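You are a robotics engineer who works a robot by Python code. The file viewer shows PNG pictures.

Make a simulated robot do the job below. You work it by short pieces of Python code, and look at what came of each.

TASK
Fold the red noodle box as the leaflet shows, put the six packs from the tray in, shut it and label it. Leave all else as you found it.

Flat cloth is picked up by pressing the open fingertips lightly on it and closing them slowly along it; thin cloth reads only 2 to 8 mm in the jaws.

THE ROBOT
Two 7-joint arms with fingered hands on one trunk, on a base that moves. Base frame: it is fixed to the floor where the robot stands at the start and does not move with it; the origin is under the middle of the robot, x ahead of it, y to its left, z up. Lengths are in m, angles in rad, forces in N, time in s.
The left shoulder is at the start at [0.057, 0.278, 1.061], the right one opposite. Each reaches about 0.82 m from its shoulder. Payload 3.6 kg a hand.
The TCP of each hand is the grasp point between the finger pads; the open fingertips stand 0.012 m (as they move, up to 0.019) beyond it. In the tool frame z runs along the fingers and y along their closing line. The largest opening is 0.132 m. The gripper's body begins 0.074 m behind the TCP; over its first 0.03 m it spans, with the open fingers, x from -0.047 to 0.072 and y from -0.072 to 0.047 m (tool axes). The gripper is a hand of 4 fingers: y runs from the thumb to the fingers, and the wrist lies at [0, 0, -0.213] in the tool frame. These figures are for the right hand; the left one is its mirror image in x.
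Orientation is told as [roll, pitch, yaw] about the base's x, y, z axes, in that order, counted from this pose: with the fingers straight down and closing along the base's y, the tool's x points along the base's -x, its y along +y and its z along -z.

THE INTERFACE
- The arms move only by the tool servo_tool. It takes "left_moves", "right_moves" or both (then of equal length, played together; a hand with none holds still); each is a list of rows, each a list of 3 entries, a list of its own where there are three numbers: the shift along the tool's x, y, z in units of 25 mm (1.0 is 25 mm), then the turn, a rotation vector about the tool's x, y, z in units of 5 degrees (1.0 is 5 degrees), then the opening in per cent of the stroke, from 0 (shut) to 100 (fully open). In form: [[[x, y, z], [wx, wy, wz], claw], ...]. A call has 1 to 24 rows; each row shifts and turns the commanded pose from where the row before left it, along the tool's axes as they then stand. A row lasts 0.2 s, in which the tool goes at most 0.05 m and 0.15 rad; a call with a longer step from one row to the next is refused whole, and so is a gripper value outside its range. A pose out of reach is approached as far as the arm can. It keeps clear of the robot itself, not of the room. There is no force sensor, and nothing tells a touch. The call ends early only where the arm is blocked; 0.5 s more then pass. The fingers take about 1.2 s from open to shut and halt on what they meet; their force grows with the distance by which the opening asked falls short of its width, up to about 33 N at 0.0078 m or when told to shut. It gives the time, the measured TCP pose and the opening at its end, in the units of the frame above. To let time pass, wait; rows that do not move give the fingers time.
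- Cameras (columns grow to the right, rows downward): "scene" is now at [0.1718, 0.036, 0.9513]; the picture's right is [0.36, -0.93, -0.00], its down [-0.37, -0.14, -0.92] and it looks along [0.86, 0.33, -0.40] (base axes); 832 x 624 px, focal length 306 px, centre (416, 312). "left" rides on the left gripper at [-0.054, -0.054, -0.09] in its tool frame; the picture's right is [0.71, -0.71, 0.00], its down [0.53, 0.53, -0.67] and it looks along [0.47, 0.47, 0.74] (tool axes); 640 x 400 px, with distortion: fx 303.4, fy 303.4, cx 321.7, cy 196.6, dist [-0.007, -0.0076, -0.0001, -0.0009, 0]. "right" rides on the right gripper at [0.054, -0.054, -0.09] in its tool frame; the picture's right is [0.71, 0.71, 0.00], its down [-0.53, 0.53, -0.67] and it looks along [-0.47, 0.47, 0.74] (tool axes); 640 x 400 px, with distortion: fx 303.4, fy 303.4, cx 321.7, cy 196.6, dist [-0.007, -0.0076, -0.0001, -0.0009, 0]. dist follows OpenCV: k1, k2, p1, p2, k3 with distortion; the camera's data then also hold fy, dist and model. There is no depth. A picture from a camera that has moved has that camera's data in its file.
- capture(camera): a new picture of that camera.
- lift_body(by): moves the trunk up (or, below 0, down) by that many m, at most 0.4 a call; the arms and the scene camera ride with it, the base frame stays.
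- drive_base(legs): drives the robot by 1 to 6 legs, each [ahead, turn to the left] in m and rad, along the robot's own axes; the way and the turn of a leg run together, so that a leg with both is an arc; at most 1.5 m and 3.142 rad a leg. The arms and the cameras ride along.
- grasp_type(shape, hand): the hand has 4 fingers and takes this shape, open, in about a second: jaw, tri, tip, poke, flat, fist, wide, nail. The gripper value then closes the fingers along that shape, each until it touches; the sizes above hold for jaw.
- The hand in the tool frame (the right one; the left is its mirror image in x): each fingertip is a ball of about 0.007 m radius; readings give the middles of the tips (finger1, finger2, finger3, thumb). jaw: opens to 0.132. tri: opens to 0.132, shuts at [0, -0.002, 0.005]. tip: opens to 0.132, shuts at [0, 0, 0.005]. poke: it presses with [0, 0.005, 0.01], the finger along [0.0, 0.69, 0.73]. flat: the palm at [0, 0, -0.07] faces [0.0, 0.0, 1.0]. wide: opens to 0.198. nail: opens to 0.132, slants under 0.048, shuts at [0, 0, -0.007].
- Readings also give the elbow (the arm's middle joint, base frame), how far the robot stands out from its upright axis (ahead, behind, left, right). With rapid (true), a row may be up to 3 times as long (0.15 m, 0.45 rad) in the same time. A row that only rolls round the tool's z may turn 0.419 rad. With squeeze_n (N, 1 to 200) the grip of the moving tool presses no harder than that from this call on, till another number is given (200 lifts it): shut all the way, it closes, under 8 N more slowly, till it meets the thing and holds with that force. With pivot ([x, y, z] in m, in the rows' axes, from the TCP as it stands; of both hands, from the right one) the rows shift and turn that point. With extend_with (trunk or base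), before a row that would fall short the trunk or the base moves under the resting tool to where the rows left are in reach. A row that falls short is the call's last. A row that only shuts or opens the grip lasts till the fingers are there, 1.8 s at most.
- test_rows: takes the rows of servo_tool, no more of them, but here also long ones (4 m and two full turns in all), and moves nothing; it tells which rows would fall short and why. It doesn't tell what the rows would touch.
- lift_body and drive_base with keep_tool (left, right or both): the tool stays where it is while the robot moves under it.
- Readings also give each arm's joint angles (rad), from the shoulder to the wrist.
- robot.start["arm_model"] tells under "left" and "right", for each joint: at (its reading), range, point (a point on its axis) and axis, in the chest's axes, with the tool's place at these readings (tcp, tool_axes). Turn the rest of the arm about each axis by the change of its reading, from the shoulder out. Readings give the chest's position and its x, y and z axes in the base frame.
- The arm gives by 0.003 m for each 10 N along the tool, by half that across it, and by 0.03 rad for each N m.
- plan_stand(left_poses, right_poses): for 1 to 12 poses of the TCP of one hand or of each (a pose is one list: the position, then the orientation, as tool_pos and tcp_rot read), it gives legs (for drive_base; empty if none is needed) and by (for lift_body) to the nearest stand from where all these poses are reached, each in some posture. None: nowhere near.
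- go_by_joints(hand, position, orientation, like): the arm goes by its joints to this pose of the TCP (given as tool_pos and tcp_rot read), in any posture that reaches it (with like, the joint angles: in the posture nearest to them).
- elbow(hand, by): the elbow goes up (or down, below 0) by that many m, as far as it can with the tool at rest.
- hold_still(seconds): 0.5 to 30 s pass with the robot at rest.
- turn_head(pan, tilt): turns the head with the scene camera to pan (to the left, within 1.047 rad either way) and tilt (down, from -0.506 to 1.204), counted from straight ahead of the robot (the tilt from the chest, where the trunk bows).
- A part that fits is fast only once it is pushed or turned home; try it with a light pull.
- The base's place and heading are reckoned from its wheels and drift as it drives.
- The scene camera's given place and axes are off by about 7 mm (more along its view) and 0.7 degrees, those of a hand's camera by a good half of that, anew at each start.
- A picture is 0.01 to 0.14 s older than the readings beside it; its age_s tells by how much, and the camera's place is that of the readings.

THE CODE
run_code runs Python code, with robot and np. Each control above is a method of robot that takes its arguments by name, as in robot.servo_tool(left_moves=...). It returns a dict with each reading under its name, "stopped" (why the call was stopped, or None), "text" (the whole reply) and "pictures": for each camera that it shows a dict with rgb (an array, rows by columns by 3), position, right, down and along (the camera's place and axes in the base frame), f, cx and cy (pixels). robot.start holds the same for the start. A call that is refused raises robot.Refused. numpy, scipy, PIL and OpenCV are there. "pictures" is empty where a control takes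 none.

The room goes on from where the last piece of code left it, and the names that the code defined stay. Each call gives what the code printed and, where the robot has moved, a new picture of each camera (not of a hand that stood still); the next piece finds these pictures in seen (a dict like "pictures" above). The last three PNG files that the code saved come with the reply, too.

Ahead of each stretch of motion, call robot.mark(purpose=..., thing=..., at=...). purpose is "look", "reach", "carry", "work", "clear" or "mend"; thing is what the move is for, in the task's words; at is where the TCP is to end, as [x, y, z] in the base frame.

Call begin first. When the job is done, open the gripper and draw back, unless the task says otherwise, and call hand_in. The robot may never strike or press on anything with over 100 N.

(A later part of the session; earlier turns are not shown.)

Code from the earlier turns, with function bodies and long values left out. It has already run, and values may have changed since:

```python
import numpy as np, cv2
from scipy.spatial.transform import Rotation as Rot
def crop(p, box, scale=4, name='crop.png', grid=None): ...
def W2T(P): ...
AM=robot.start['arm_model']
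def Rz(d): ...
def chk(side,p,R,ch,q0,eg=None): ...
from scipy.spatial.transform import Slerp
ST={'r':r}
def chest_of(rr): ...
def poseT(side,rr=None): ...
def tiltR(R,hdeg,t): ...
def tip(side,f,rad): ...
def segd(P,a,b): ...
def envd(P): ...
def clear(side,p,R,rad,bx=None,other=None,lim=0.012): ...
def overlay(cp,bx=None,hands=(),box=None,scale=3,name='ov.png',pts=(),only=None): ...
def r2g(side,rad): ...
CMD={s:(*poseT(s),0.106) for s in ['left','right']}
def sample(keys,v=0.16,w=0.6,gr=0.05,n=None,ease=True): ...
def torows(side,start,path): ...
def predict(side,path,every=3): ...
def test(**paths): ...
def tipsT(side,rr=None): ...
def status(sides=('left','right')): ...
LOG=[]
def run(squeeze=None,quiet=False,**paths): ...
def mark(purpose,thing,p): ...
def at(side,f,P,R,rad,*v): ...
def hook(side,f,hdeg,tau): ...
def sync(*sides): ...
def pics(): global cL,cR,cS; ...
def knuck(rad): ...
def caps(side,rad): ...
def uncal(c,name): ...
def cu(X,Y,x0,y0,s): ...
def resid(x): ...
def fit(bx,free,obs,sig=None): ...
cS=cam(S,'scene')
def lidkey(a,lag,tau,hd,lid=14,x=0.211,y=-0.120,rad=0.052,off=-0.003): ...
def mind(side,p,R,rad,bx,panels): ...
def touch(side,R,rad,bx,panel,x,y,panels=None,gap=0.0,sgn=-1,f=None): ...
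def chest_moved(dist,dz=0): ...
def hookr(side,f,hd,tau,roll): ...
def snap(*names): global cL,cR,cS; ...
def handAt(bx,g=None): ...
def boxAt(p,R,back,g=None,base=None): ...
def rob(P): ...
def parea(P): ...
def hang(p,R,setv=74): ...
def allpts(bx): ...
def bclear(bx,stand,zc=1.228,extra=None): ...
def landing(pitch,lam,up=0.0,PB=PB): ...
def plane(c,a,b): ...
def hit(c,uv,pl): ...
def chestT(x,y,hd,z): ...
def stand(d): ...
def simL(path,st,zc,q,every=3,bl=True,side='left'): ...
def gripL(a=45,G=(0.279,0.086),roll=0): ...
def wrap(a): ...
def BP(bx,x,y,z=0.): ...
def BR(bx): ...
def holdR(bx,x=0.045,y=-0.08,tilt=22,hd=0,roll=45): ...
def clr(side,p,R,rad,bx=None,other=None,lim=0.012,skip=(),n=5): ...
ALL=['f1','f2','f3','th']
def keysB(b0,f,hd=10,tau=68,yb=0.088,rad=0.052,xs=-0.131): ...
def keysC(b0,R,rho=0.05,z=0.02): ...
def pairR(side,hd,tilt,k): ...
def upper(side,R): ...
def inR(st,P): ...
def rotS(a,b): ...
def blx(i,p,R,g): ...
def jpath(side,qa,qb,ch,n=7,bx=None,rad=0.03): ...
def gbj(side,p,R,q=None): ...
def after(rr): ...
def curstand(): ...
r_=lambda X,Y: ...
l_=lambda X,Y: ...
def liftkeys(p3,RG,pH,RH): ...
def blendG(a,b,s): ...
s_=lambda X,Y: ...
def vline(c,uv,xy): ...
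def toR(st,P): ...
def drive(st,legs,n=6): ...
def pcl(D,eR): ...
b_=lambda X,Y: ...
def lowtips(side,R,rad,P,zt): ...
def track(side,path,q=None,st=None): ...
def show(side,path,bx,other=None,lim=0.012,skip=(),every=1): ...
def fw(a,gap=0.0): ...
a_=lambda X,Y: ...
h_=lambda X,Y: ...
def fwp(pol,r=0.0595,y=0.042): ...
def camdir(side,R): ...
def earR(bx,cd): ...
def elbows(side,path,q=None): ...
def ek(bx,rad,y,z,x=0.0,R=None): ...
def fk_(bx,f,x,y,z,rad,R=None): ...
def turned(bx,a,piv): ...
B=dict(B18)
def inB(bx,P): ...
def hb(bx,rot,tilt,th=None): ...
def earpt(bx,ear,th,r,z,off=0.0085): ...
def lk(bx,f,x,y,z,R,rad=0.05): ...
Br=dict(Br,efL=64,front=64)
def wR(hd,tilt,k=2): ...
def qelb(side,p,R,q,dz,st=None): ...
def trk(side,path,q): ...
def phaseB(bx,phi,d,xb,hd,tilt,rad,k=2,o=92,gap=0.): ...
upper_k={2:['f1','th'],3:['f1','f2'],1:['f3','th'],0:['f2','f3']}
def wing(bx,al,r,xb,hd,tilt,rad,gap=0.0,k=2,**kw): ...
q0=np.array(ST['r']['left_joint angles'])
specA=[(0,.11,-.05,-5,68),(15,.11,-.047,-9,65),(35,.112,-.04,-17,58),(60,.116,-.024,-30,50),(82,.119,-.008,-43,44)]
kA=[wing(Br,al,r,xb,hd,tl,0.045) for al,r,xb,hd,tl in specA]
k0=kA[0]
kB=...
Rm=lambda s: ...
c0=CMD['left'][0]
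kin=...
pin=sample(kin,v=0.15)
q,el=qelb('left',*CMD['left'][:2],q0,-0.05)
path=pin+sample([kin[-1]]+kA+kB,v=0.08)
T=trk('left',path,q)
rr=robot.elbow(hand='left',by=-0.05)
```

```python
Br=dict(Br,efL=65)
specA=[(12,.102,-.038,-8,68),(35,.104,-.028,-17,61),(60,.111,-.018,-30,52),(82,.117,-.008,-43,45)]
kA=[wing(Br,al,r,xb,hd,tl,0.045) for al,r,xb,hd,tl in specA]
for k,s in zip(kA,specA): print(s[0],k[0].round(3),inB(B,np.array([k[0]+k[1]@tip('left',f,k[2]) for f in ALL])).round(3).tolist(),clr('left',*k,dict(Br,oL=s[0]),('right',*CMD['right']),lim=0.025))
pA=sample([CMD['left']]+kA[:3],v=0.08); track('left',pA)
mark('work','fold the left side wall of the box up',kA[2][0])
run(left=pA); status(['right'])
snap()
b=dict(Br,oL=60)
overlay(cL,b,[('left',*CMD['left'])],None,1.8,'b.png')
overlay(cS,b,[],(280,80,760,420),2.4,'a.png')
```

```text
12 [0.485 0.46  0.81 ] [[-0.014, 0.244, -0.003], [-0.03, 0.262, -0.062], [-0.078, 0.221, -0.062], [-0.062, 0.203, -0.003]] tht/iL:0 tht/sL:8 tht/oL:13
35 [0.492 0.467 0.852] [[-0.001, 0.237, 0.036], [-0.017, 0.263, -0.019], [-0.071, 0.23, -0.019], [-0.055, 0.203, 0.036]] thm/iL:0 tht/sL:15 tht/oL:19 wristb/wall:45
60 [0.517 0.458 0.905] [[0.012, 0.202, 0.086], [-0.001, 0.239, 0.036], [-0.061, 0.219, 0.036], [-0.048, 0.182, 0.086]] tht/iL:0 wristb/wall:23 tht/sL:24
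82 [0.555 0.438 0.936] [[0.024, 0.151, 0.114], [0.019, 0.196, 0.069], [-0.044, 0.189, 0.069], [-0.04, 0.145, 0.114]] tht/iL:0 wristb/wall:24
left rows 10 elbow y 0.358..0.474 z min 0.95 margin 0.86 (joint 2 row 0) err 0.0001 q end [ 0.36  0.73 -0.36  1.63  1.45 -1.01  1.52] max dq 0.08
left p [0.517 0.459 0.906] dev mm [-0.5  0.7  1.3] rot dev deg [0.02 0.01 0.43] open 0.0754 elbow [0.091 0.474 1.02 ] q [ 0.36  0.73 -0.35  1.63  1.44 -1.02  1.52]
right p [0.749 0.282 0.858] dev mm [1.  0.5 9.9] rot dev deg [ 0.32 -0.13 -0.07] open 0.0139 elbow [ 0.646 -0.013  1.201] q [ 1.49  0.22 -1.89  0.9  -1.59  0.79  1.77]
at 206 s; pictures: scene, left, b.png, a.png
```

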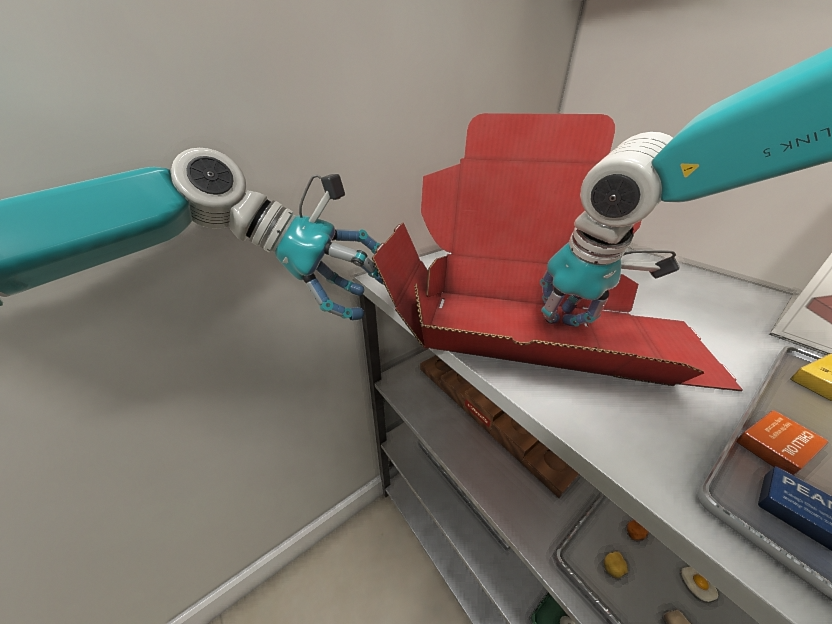

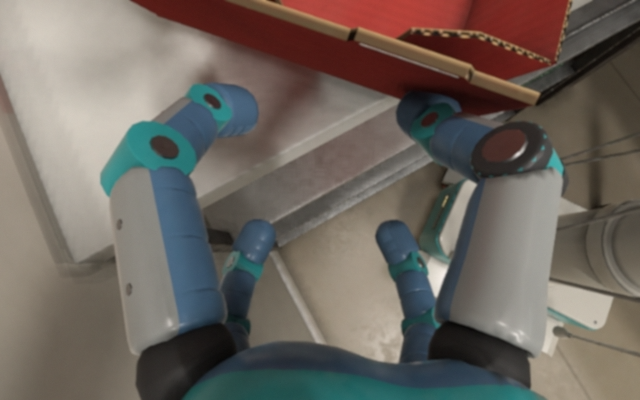

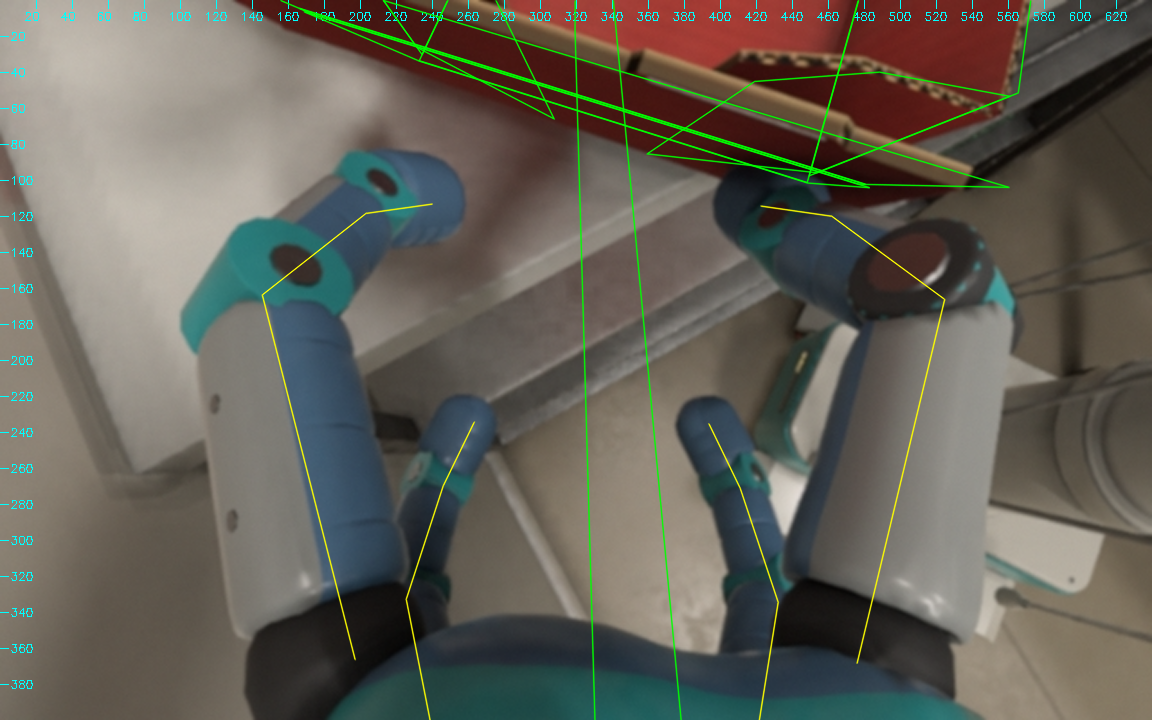

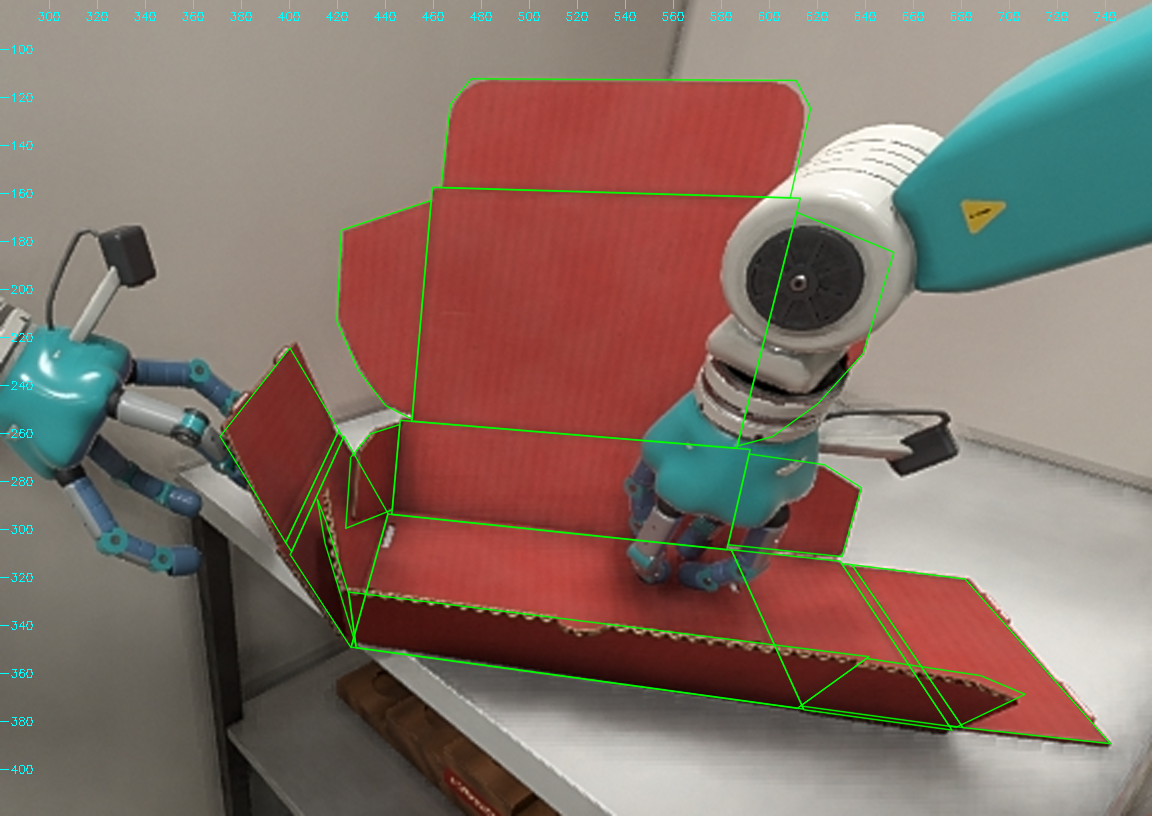

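```python
kB=[phaseB(Br,ph,d,-.005,hd,tl,rad) for ph,d,hd,tl,rad in [(25,.053,-48,39,.045)]]
pA=sample([CMD['left'],kA[3]]+kB,v=0.07); track('left',pA)
mark('work','fold the left side wall of the box up',kB[0][0])
run(left=pA); status(['right'])
snap()
b=dict(Br,oL=92,sL=12,iL=12,efL=90,ebL=90)
overlay(cL,b,[('left',*CMD['left'])],None,1.8,'b.png')
overlay(cS,b,[],(280,80,760,420),2.4,'a.png')
```

```text
left rows 9 elbow y 0.476..0.491 z min 1.02 margin 0.69 (joint 6 row 8) err 0.0001 q end [ 0.78  0.62 -0.57  1.42  1.41 -1.32  1.52] max dq 0.06
left p [0.588 0.408 0.951] dev mm [-1.   1.2  0.3] rot dev deg [-0.    0.07  0.06] open 0.0753 elbow [0.214 0.487 1.073] q [ 0.78  0.62 -0.56  1.42  1.41 -1.32  1.52]
right p [0.749 0.282 0.858] dev mm [ 1.1  0.3 10.2] rot dev deg [ 0.27 -0.13 -0.07] open 0.0135 elbow [ 0.646 -0.013  1.201] q [ 1.49  0.22 -1.89  0.9  -1.59  0.8   1.77]
at 209 s; pictures: scene, left, b.png, a.png
```

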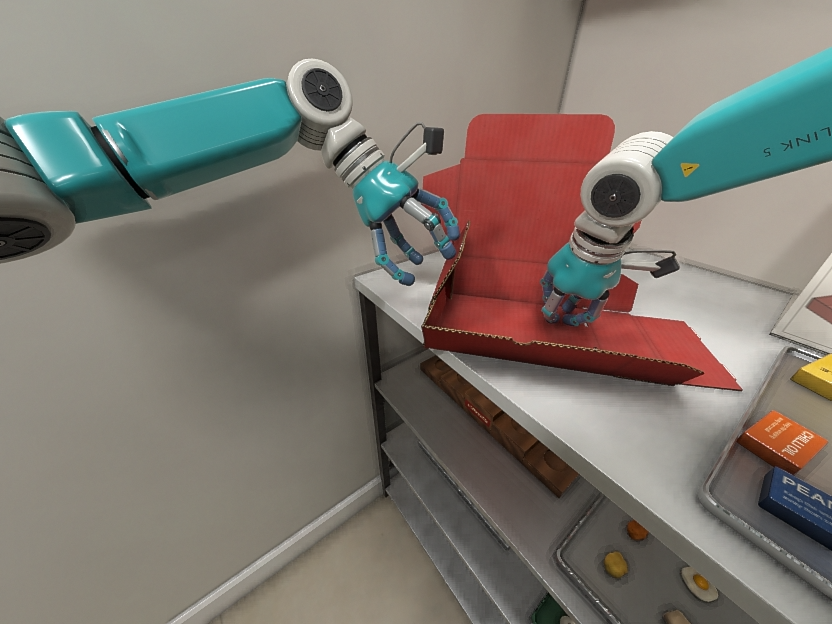

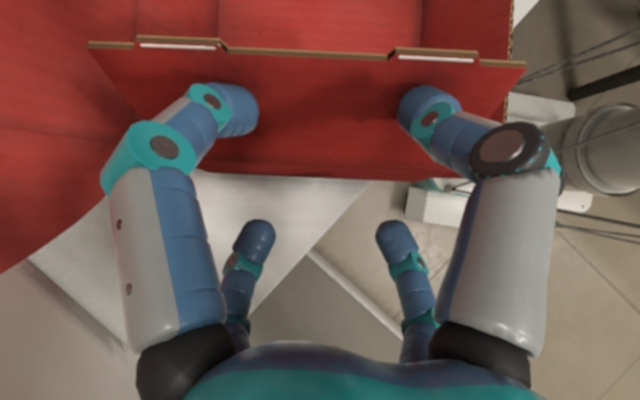

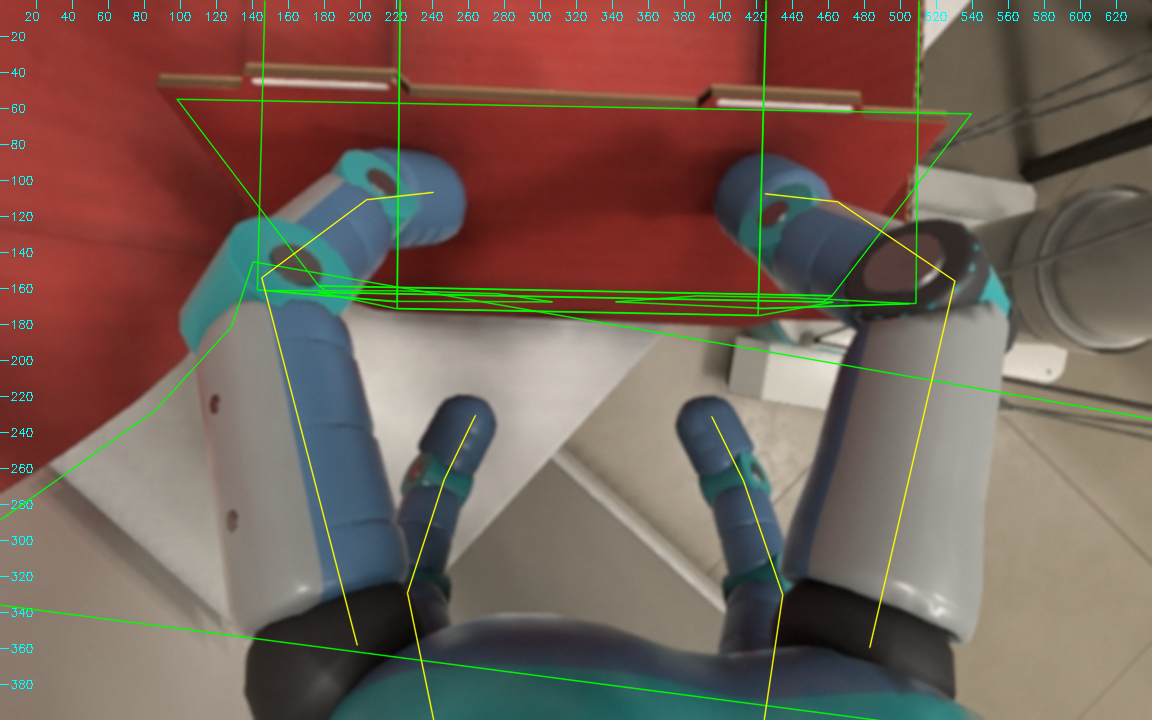

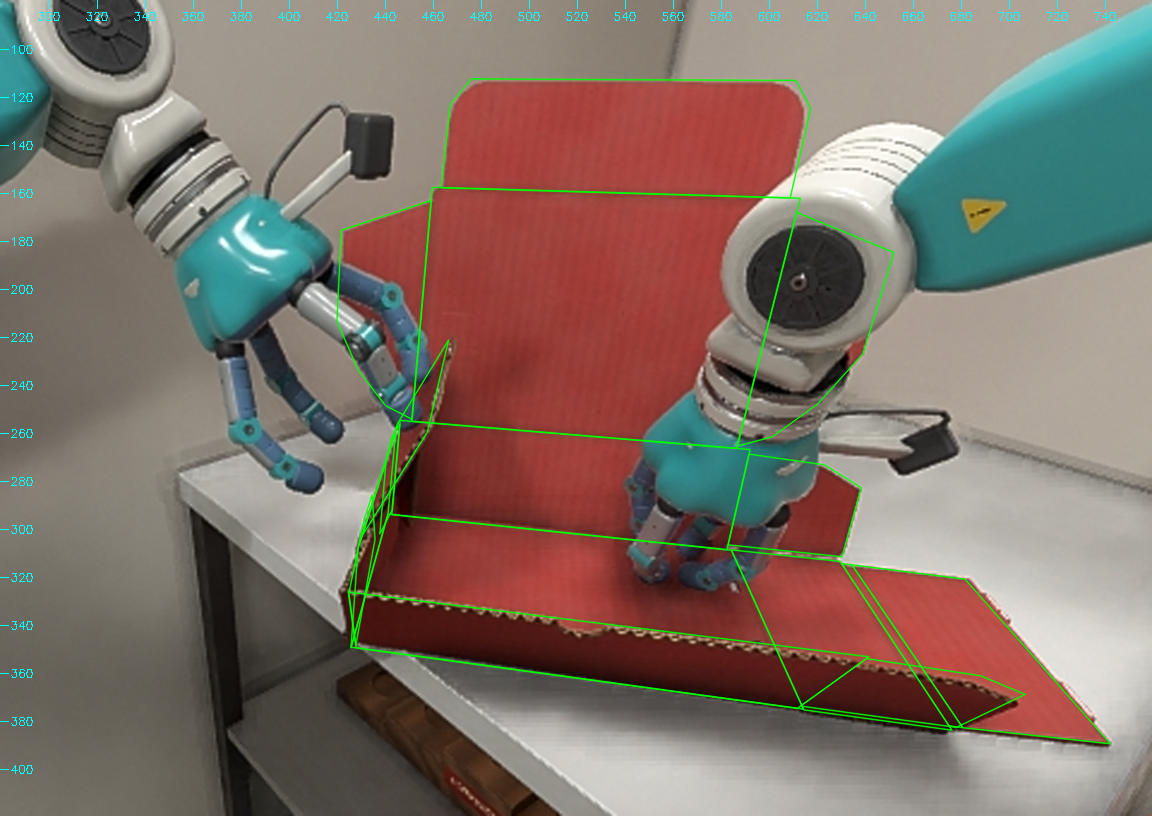

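```python
B21=fit(dict(b),['oL','sL','x','y'],[(cL,{'LWb':(88,45),'LWf':(527,65)}),(cS,{'LWb':(468,222),'RWf':(742.5,389),'RWb':(684,320.5)})])
def ip(bx,y,z,tilt,rad,x=-0.003): return at('left',['f1','th'],BP(bx,x,y,z),wR(bx['yaw']-90,tilt),rad)
kB=[ip(B,.086,.117,35,.045),ip(B,.076,.104,29,.045),ip(B,.070,.083,20,.045)]
for k,ph in zip(kB,(42,60,90)): print(ph,inB(B,np.array([k[0]+k[1]@tip('left',f,k[2]) for f in ALL])).round(3).tolist(),clr('left',*k,dict(Br,oL=92,sL=ph/2,iL=ph/2,efL=92,ebL=92,front=85,back=90),('right',*CMD['right']),lim=0.02))
pA=sample([CMD['left']]+kB,v=0.05); track('left',pA)
mark('work','fold the left inner wall of the box over the ears',kB[-1][0])
run(left=pA); status(['right'])
snap()
b=dict(Br,oL=92,sL=45,iL=45,efL=95,ebL=95,front=80,back=82)
overlay(cL,b,[('left',*CMD['left'])],None,1.8,'b.png',only=['iL','oL','base','front','back'])
overlay(cS,b,[],(280,80,760,420),2.4,'a.png')
```

```text
{'x': 0.6823, 'y': 0.3138, 'yaw': 41.1661, 'back': 73, 'lid': 4.5, 'front': 64, 'ebL': 90, 'efL': 90, 'oL': 89.9064, 'sL': 14.8659, 'iL': 12} res [ 0.3  3.   0.  -9.2 -0.2 -1.2  1.1 -1.9 -1.1 -1.2]
42 [[0.029, 0.086, 0.117], [0.029, 0.138, 0.08], [-0.035, 0.138, 0.08], [-0.035, 0.086, 0.117]] tht/iL:0 f3t/sL:15 f3t/oL:15 f3t/efL:18 f2t/ebL:20
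60 [[0.029, 0.076, 0.104], [0.029, 0.132, 0.073], [-0.035, 0.132, 0.073], [-0.035, 0.076, 0.104]] tht/iL:-0 f3t/sL:6 f3t/oL:6 f3t/efL:9 f2t/ebL:10
90 [[0.029, 0.07, 0.083], [0.029, 0.13, 0.061], [-0.035, 0.13, 0.061], [-0.035, 0.07, 0.083]] tht/iL:2 f2t/oL:3 f3t/sL:5 f3t/efL:6 f2t/ebL:6
left rows 6 elbow y 0.465..0.484 z min 1.07 margin 0.57 (joint 6 row 5) err 0.0000 q end [ 0.95  0.5  -0.77  1.29  1.21 -1.43  1.66] max dq 0.05
left p [0.61  0.389 0.925] dev mm [1.7 1.  7.4] rot dev deg [-0.54 -0.94  0.12] open 0.0664 elbow [0.274 0.468 1.095] q [ 0.96  0.51 -0.75  1.3   1.22 -1.44  1.66]
right p [0.749 0.282 0.858] dev mm [ 1.1  0.4 10. ] rot dev deg [ 0.61 -0.2  -0.08] open 0.014 elbow [ 0.643 -0.016  1.2  ] q [ 1.49  0.22 -1.89  0.9  -1.59  0.79  1.77]
at 211 s; pictures: scene, left, b.png, a.png
```

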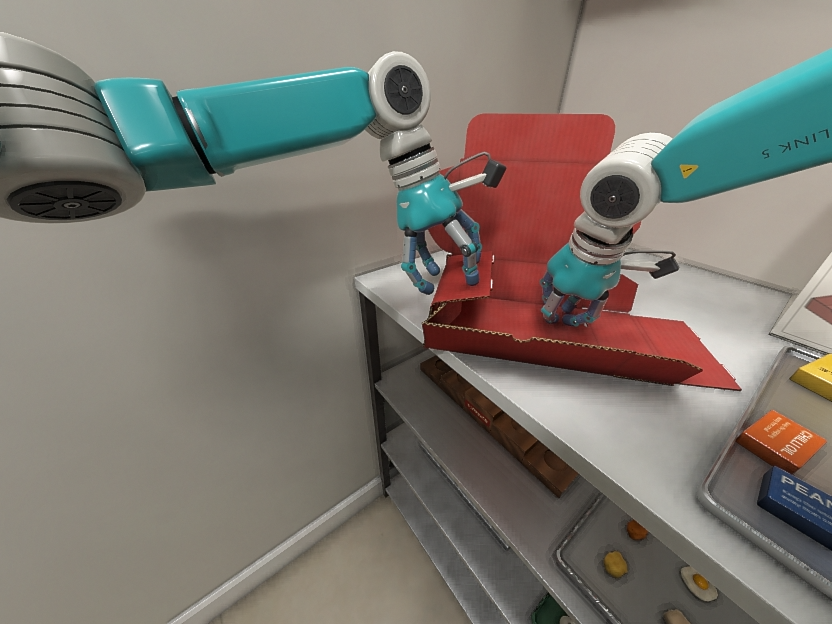

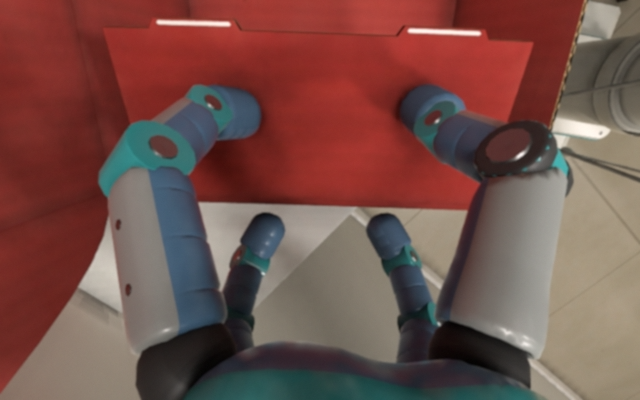

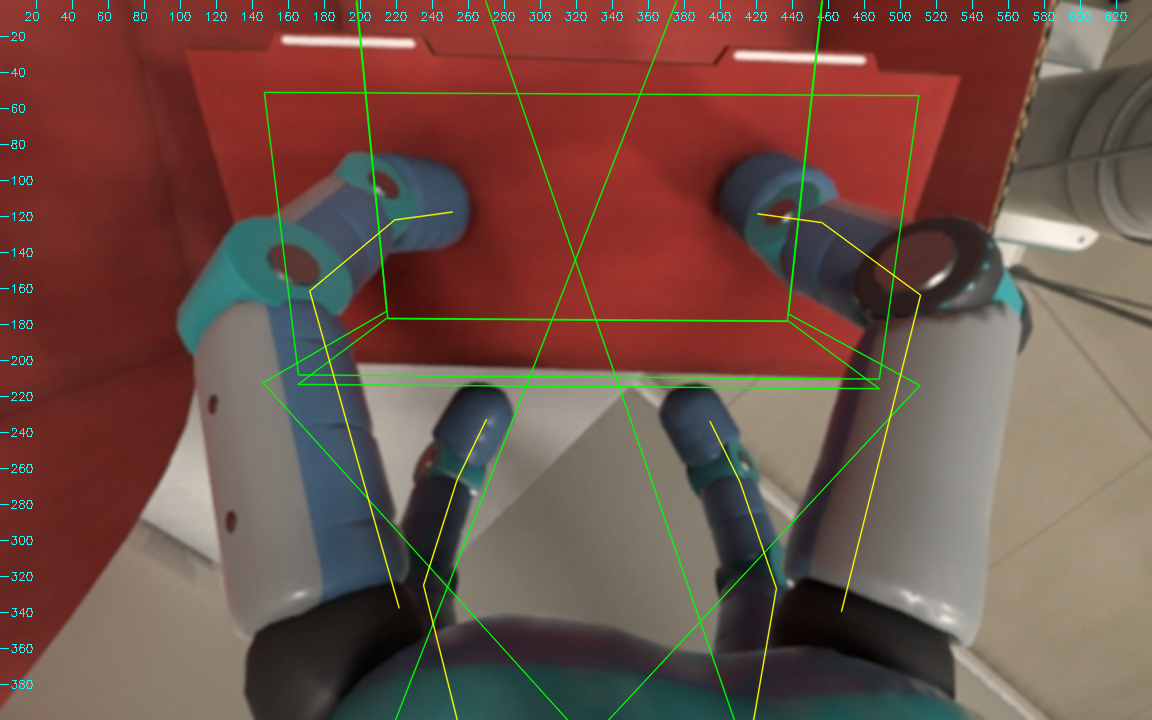

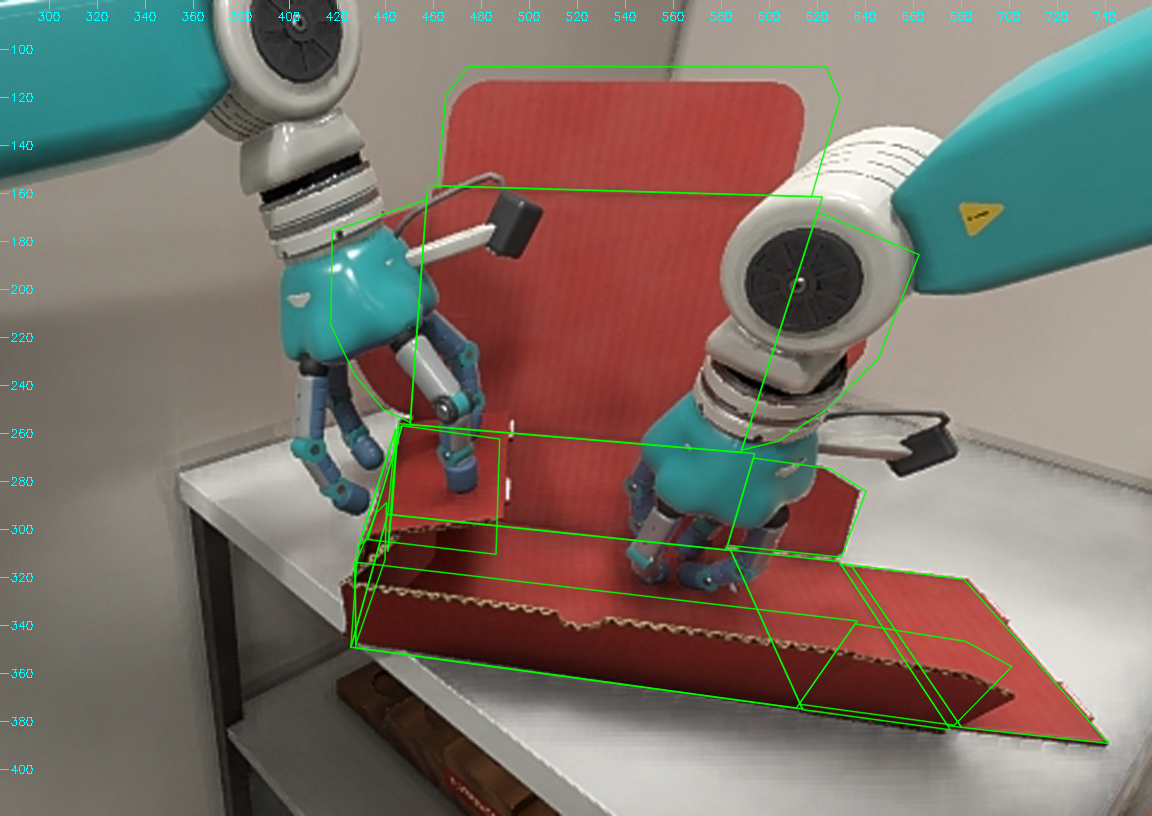

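```python
crop(cS,(400,230,540,370),8,'a.png',10)
crop(cR,(0,0,640,400),1.8,'c.png',20)
print('L tips',inB(B,tipsT('left')).round(4)); print(ST['r']['left_fingertips'])
B22=fit(dict(b,front=62,back=70,x=.6774,y=.314),['oL','sL','x','y','front','back','yaw'],[(cL,{'LWb':(104,29),'LWf':(533,42)}),(cS,{'LWb':(491,251),'LWf':(489.5,296),'RWf':(742,389.5),'RWb':(683.5,321),'RFe':(702,370),'lTL':(460,158.5),'fTL':(422,323)})])
```

```text
L tips [[ 0.027  0.074  0.09 ]
 [ 0.022  0.121  0.072]
 [-0.024  0.121  0.072]
 [-0.031  0.071  0.09 ]]
[[-0.0392, 0.0005, 0.0041], [0.0002, 0.0329, 0.0046], [0.0323, 0.0002, 0.0036], [0.0002, -0.0423, 0.0054]]
{'x': 0.6781, 'y': 0.3164, 'yaw': 39.855, 'back': 70.9358, 'lid': 4.5, 'front': 63.5075, 'ebL': 95, 'efL': 95, 'oL': 98.6161, 'sL': 22.1017, 'iL': 45} res [-0.1  0.2 -0.  -0.1  1.2 -0.1 -0.1  0.2 -1.4  1.3 -1.   0.8  0.9 -0.7  1.  -0.3  0.   0.4]
at 211 s; pictures: a.png, c.png
```

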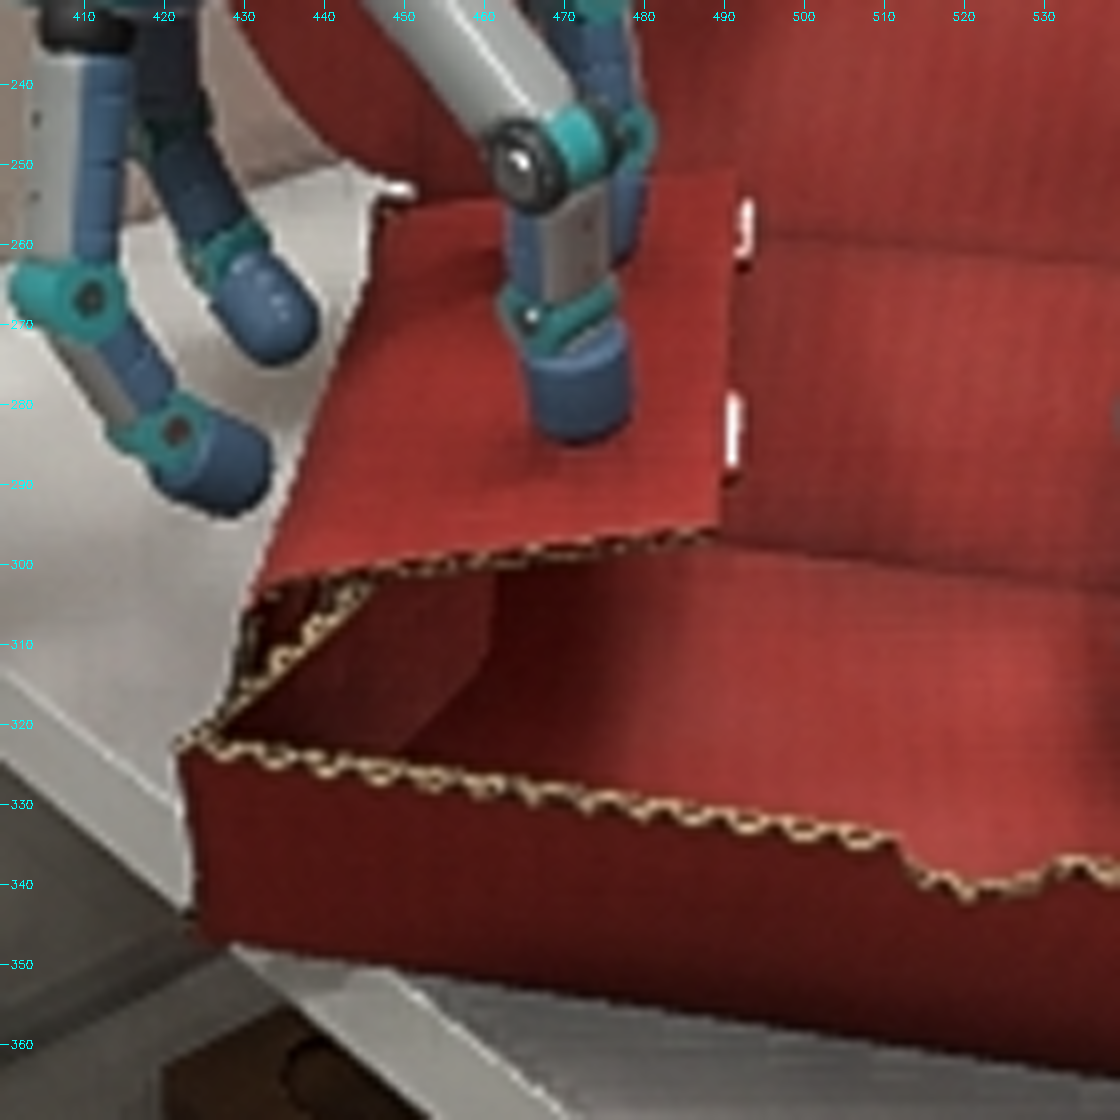

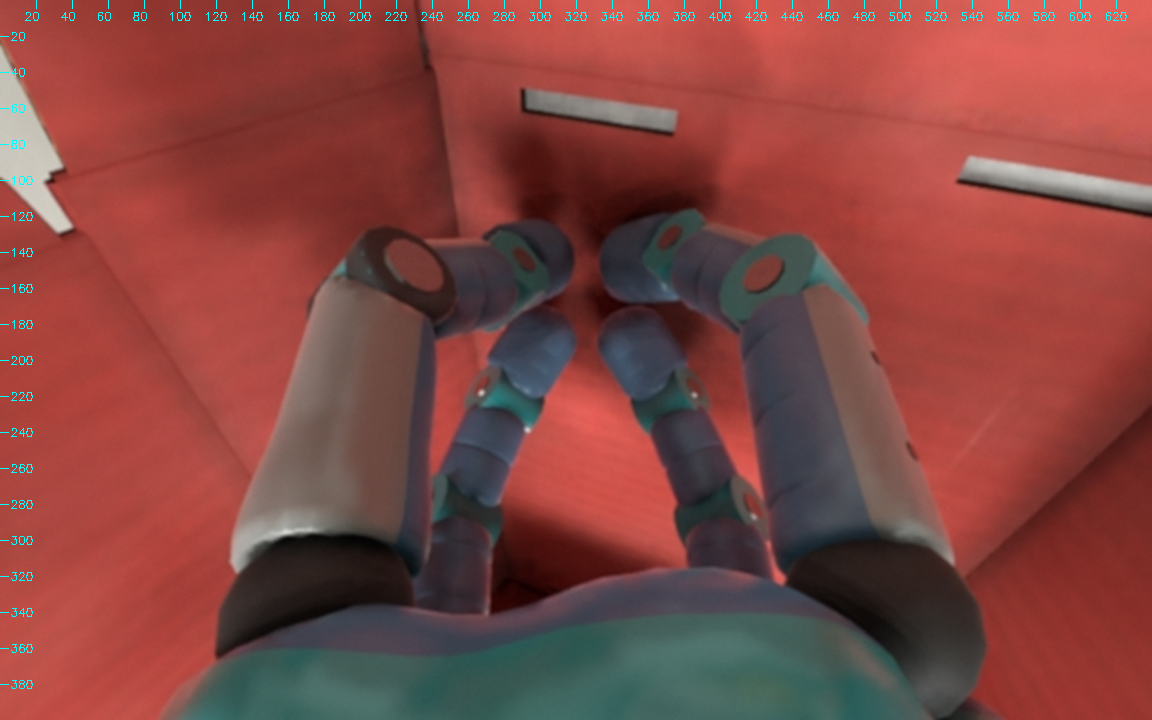

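```python
B=dict(B22,sL=33,iL=34,efL=122,ebL=115)
def jR(bx,psi,tx,ti):
    "45-degree rolled left hand turned by psi; fingers lean tx toward the box's back and ti toward its inside"
    R=Rz(psi)@wR(bx['yaw']-90,0); t=np.hypot(tx,ti)
    return tiltR(R,bx['yaw']+np.degrees(np.arctan2(-ti,tx)),t) if t>0 else R
def k1(bx,x,y,z,psi,tx,ti,rad): return at('left','f1',BP(bx,x,y,z),jR(bx,psi,tx,ti),rad)
print('now',inB(B,tipsT('left')).round(3))
kk=[CMD['left'],k1(B,.020,.074,.093,4,0,20,.051),k1(B,.004,.076,.094,16,0,19,.058),k1(B,-.008,.076,.094,32,2,15,.06),k1(B,-.010,.076,.094,45,9,7,.06),k1(B,-.008,.076,.094,45,19,3,.06)]
def tb(k,side='left',bx=None): return inB(bx or B,np.array([k[0]+k[1]@tip(side,f,k[2]) for f in ALL])).round(3).tolist()
bb=dict(B,oL=93,sL=36,iL=36,efL=110,ebL=105)
for k in kk: print(tb(k),clr('left',*k,bb,('right',*poseT('right'),.014),lim=0.012))
p1=sample(kk,v=0.06,w=0.5,gr=0.03); show('left',p1,bb,('right',*poseT('right'),.014),lim=0.008,skip=('iL',)); q=track('left',p1); print([round(g,4) for _,_,g in p1])
k2=[kk[-1],k1(B,.012,.076,.094,45,19,3,.06),k1(B,.027,.076,.094,45,18,2,.06)]
for k,fr in zip(k2,(64,75,88)): print(tb(k),clr('left',*k,dict(bb,front=fr,efL=95,back=88),('right',*poseT('right'),.014),lim=0.02))
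track('left',sample(k2),q)
```

```text
now [[ 0.023  0.073  0.09 ]
 [ 0.017  0.121  0.072]
 [-0.029  0.119  0.072]
 [-0.035  0.069  0.09 ]]
[[0.025, 0.069, 0.083], [0.024, 0.129, 0.061], [-0.04, 0.128, 0.061], [-0.038, 0.068, 0.083]] tht/iL:-10 f3t/oL:2 f3t/sL:4
[[0.02, 0.074, 0.093], [0.015, 0.142, 0.068], [-0.057, 0.137, 0.07], [-0.052, 0.069, 0.095]] f1t/iL:-0 f3t/oL:12 f3t/sL:12
[[0.004, 0.076, 0.094], [-0.019, 0.151, 0.068], [-0.097, 0.129, 0.076], [-0.075, 0.055, 0.101]] f1t/iL:2 f3t/efL:11
[[-0.008, 0.076, 0.094], [-0.053, 0.145, 0.074], [-0.125, 0.102, 0.083], [-0.08, 0.032, 0.103]] f1t/iL:1
[[-0.01, 0.076, 0.094], [-0.069, 0.135, 0.077], [-0.129, 0.075, 0.075], [-0.07, 0.016, 0.092]] f1t/iL:1 f2t/sL:12 f2t/oL:12
[[-0.008, 0.076, 0.094], [-0.064, 0.135, 0.071], [-0.121, 0.075, 0.055], [-0.065, 0.016, 0.078]] f1t/iL:1 f3t/front:6 f2t/sL:11 f2t/oL:11 cam-wristb/other:26
  0 [0.603 0.388 0.922] f3t/oL:6 f3t/sL:6
  11 [0.578 0.331 0.924] f3t/front:7 cam-wristb/other:27
  12 [0.579 0.332 0.92 ] f3t/front:6 cam-wristb/other:26
left rows 13 elbow y 0.445..0.473 z min 1.07 margin 0.15 (joint 7 row 12) err 0.0001 q end [ 0.91  0.43 -0.94  1.71  0.7  -1.65  2.85] max dq 0.14
[np.float64(0.0471), np.float64(0.0509), np.float64(0.0538), np.float64(0.0565), np.float64(0.0583), np.float64(0.059), np.float64(0.0597), np.float64(0.06), np.float64(0.06), np.float64(0.06), np.float64(0.06), np.float64(0.06), np.float64(0.06)]
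[[-0.008, 0.076, 0.094], [-0.064, 0.135, 0.071], [-0.121, 0.075, 0.055], [-0.065, 0.016, 0.078]] f1t/iL:1 f3t/front:6 f2t/sL:11 f2t/oL:11 f2t/efL:13
[[0.012, 0.076, 0.094], [-0.044, 0.135, 0.071], [-0.101, 0.075, 0.055], [-0.045, 0.016, 0.078]] f3t/front:0 f1t/iL:1 f2t/sL:11 f2t/oL:11 f2t/efL:14
[[0.027, 0.076, 0.094], [-0.03, 0.136, 0.073], [-0.087, 0.075, 0.057], [-0.03, 0.016, 0.078]] f3t/front:-1 f1t/iL:1 f2t/oL:11 f2t/sL:11 f2t/efL:16
left rows 3 elbow y 0.441..0.445 z min 1.08 margin 0.17 (joint 7 row 0) err 0.0000 q end [ 0.97  0.41 -0.92  1.55  0.74 -1.61  2.77] max dq 0.07
at 211 s; pictures: none, as the robot has not moved
```

```python
def refit(side,f,path,rads):
    "same fingertip path, other openings"
    fs=f if isinstance(f,list) else [f]
    return [at(side,f,p+R@np.mean([tip(side,x,g) for x in fs],0),R,rads[min(i,len(rads)-1)]) for i,(p,R,g) in enumerate(path)]
p1=refit('left','f1',p1,[.048,.052,.056,.06])
show('left',p1,bb,('right',*poseT('right'),.014),lim=0.008,skip=('iL',)); print(test(left=p1))
mark('mend','bring the leaning front wall of the box upright under the left inner wall',p1[-1][0])
run(left=p1); status(['right']); print('now',inB(B,tipsT('left')).round(3))
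snap()
overlay(cL,bb,[('left',*CMD['left'])],None,1.8,'b.png',only=['iL','oL','base','front','back'])
crop(cS,(360,190,560,370),6,'a.png',10)
```

```text
0 [0.603 0.388 0.922] f3t/oL:7 f3t/sL:8
  11 [0.578 0.331 0.924] f3t/front:7 cam-wristb/other:27
  12 [0.579 0.332 0.92 ] f3t/front:6 cam-wristb/other:26
every row is in reach
left fingertips at the last pose, as now bent (base frame): [[0.673, 0.214, 0.929], [0.625, 0.226, 0.914], [0.612, 0.182, 0.905], [0.659, 0.158, 0.917]]
left p [0.578 0.332 0.922] dev mm [-0.7 -0.   1.5] rot dev deg [ 0.22 -0.31  0.49] open 0.1061 elbow [0.278 0.443 1.076] q [ 0.91  0.44 -0.93  1.72  0.69 -1.66  2.87]
right p [0.75  0.282 0.858] dev mm [ 1.3  0.3 10.3] rot dev deg [ 0.49 -0.19 -0.08] open 0.0139 elbow [ 0.646 -0.016  1.201] q [ 1.49  0.22 -1.89  0.9  -1.59  0.79  1.77]
now [[-0.009  0.076  0.095]
 [-0.065  0.135  0.073]
 [-0.12   0.074  0.055]
 [-0.066  0.016  0.08 ]]
at 214 s; pictures: scene, left, b.png, a.png
```

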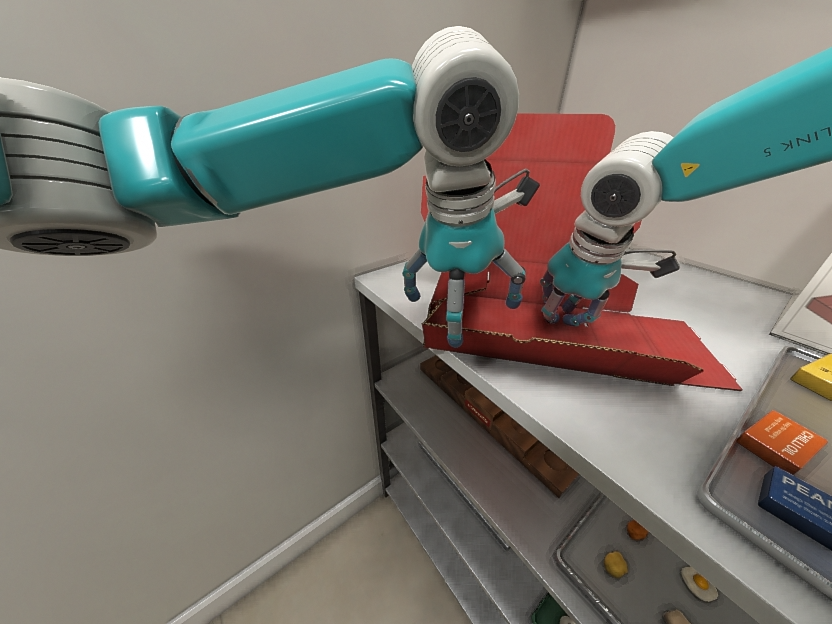

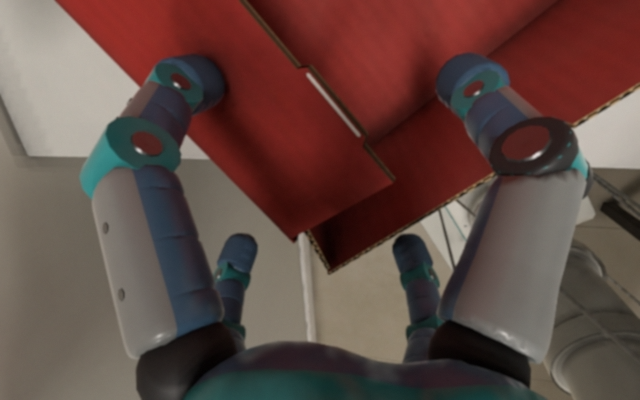

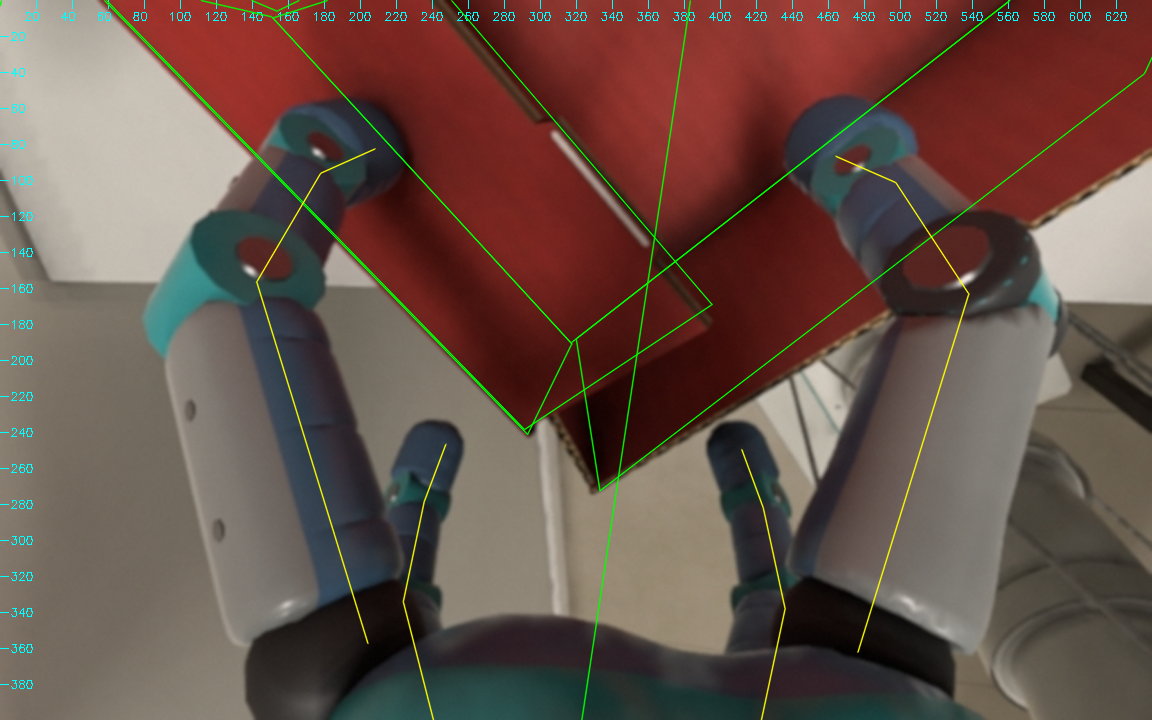

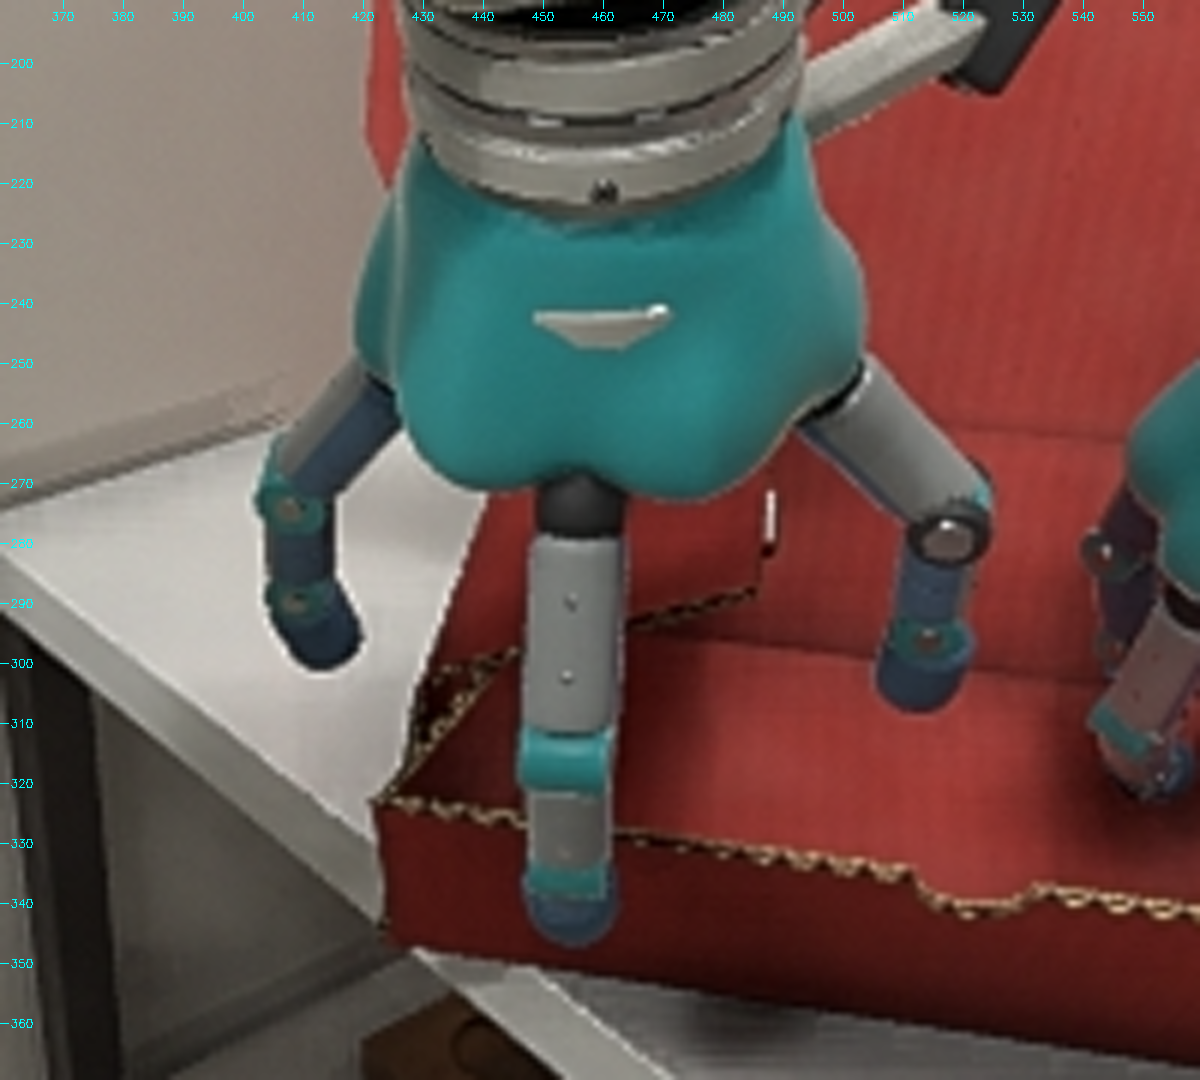

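```python
k2=[CMD['left'],k1(B,.027,.077,.094,45,18,2,.06)]
mark('work','stand the front wall of the box upright',k2[-1][0])
run(left=sample(k2,v=0.04)); status(['right']); print('now',inB(B,tipsT('left')).round(3))
snap()
bb=dict(B,oL=93,sL=36,iL=36,efL=100,ebL=105,front=88)
overlay(cL,bb,[('left',*CMD['left'])],None,1.8,'b.png',only=['iL','oL','efL','ebL'])
overlay(cS,bb,[],(380,200,760,400),3.2,'a.png')
```

```text
left p [0.602 0.354 0.921] dev mm [-2.8 -0.7  0.1] rot dev deg [0.04 0.04 0.6 ] open 0.1073 elbow [0.292 0.446 1.087] q [ 0.97  0.42 -0.93  1.56  0.74 -1.62  2.79]
right p [0.749 0.283 0.859] dev mm [ 1.1  1.6 11.5] rot dev deg [ 0.61 -0.2  -0.08] open 0.0138 elbow [ 0.646 -0.016  1.201] q [ 1.49  0.22 -1.89  0.9  -1.59  0.79  1.77]
now [[ 0.024  0.079  0.094]
 [-0.033  0.137  0.074]
 [-0.094  0.077  0.057]
 [-0.033  0.018  0.078]]
at 215 s; pictures: scene, left, b.png, a.png
```

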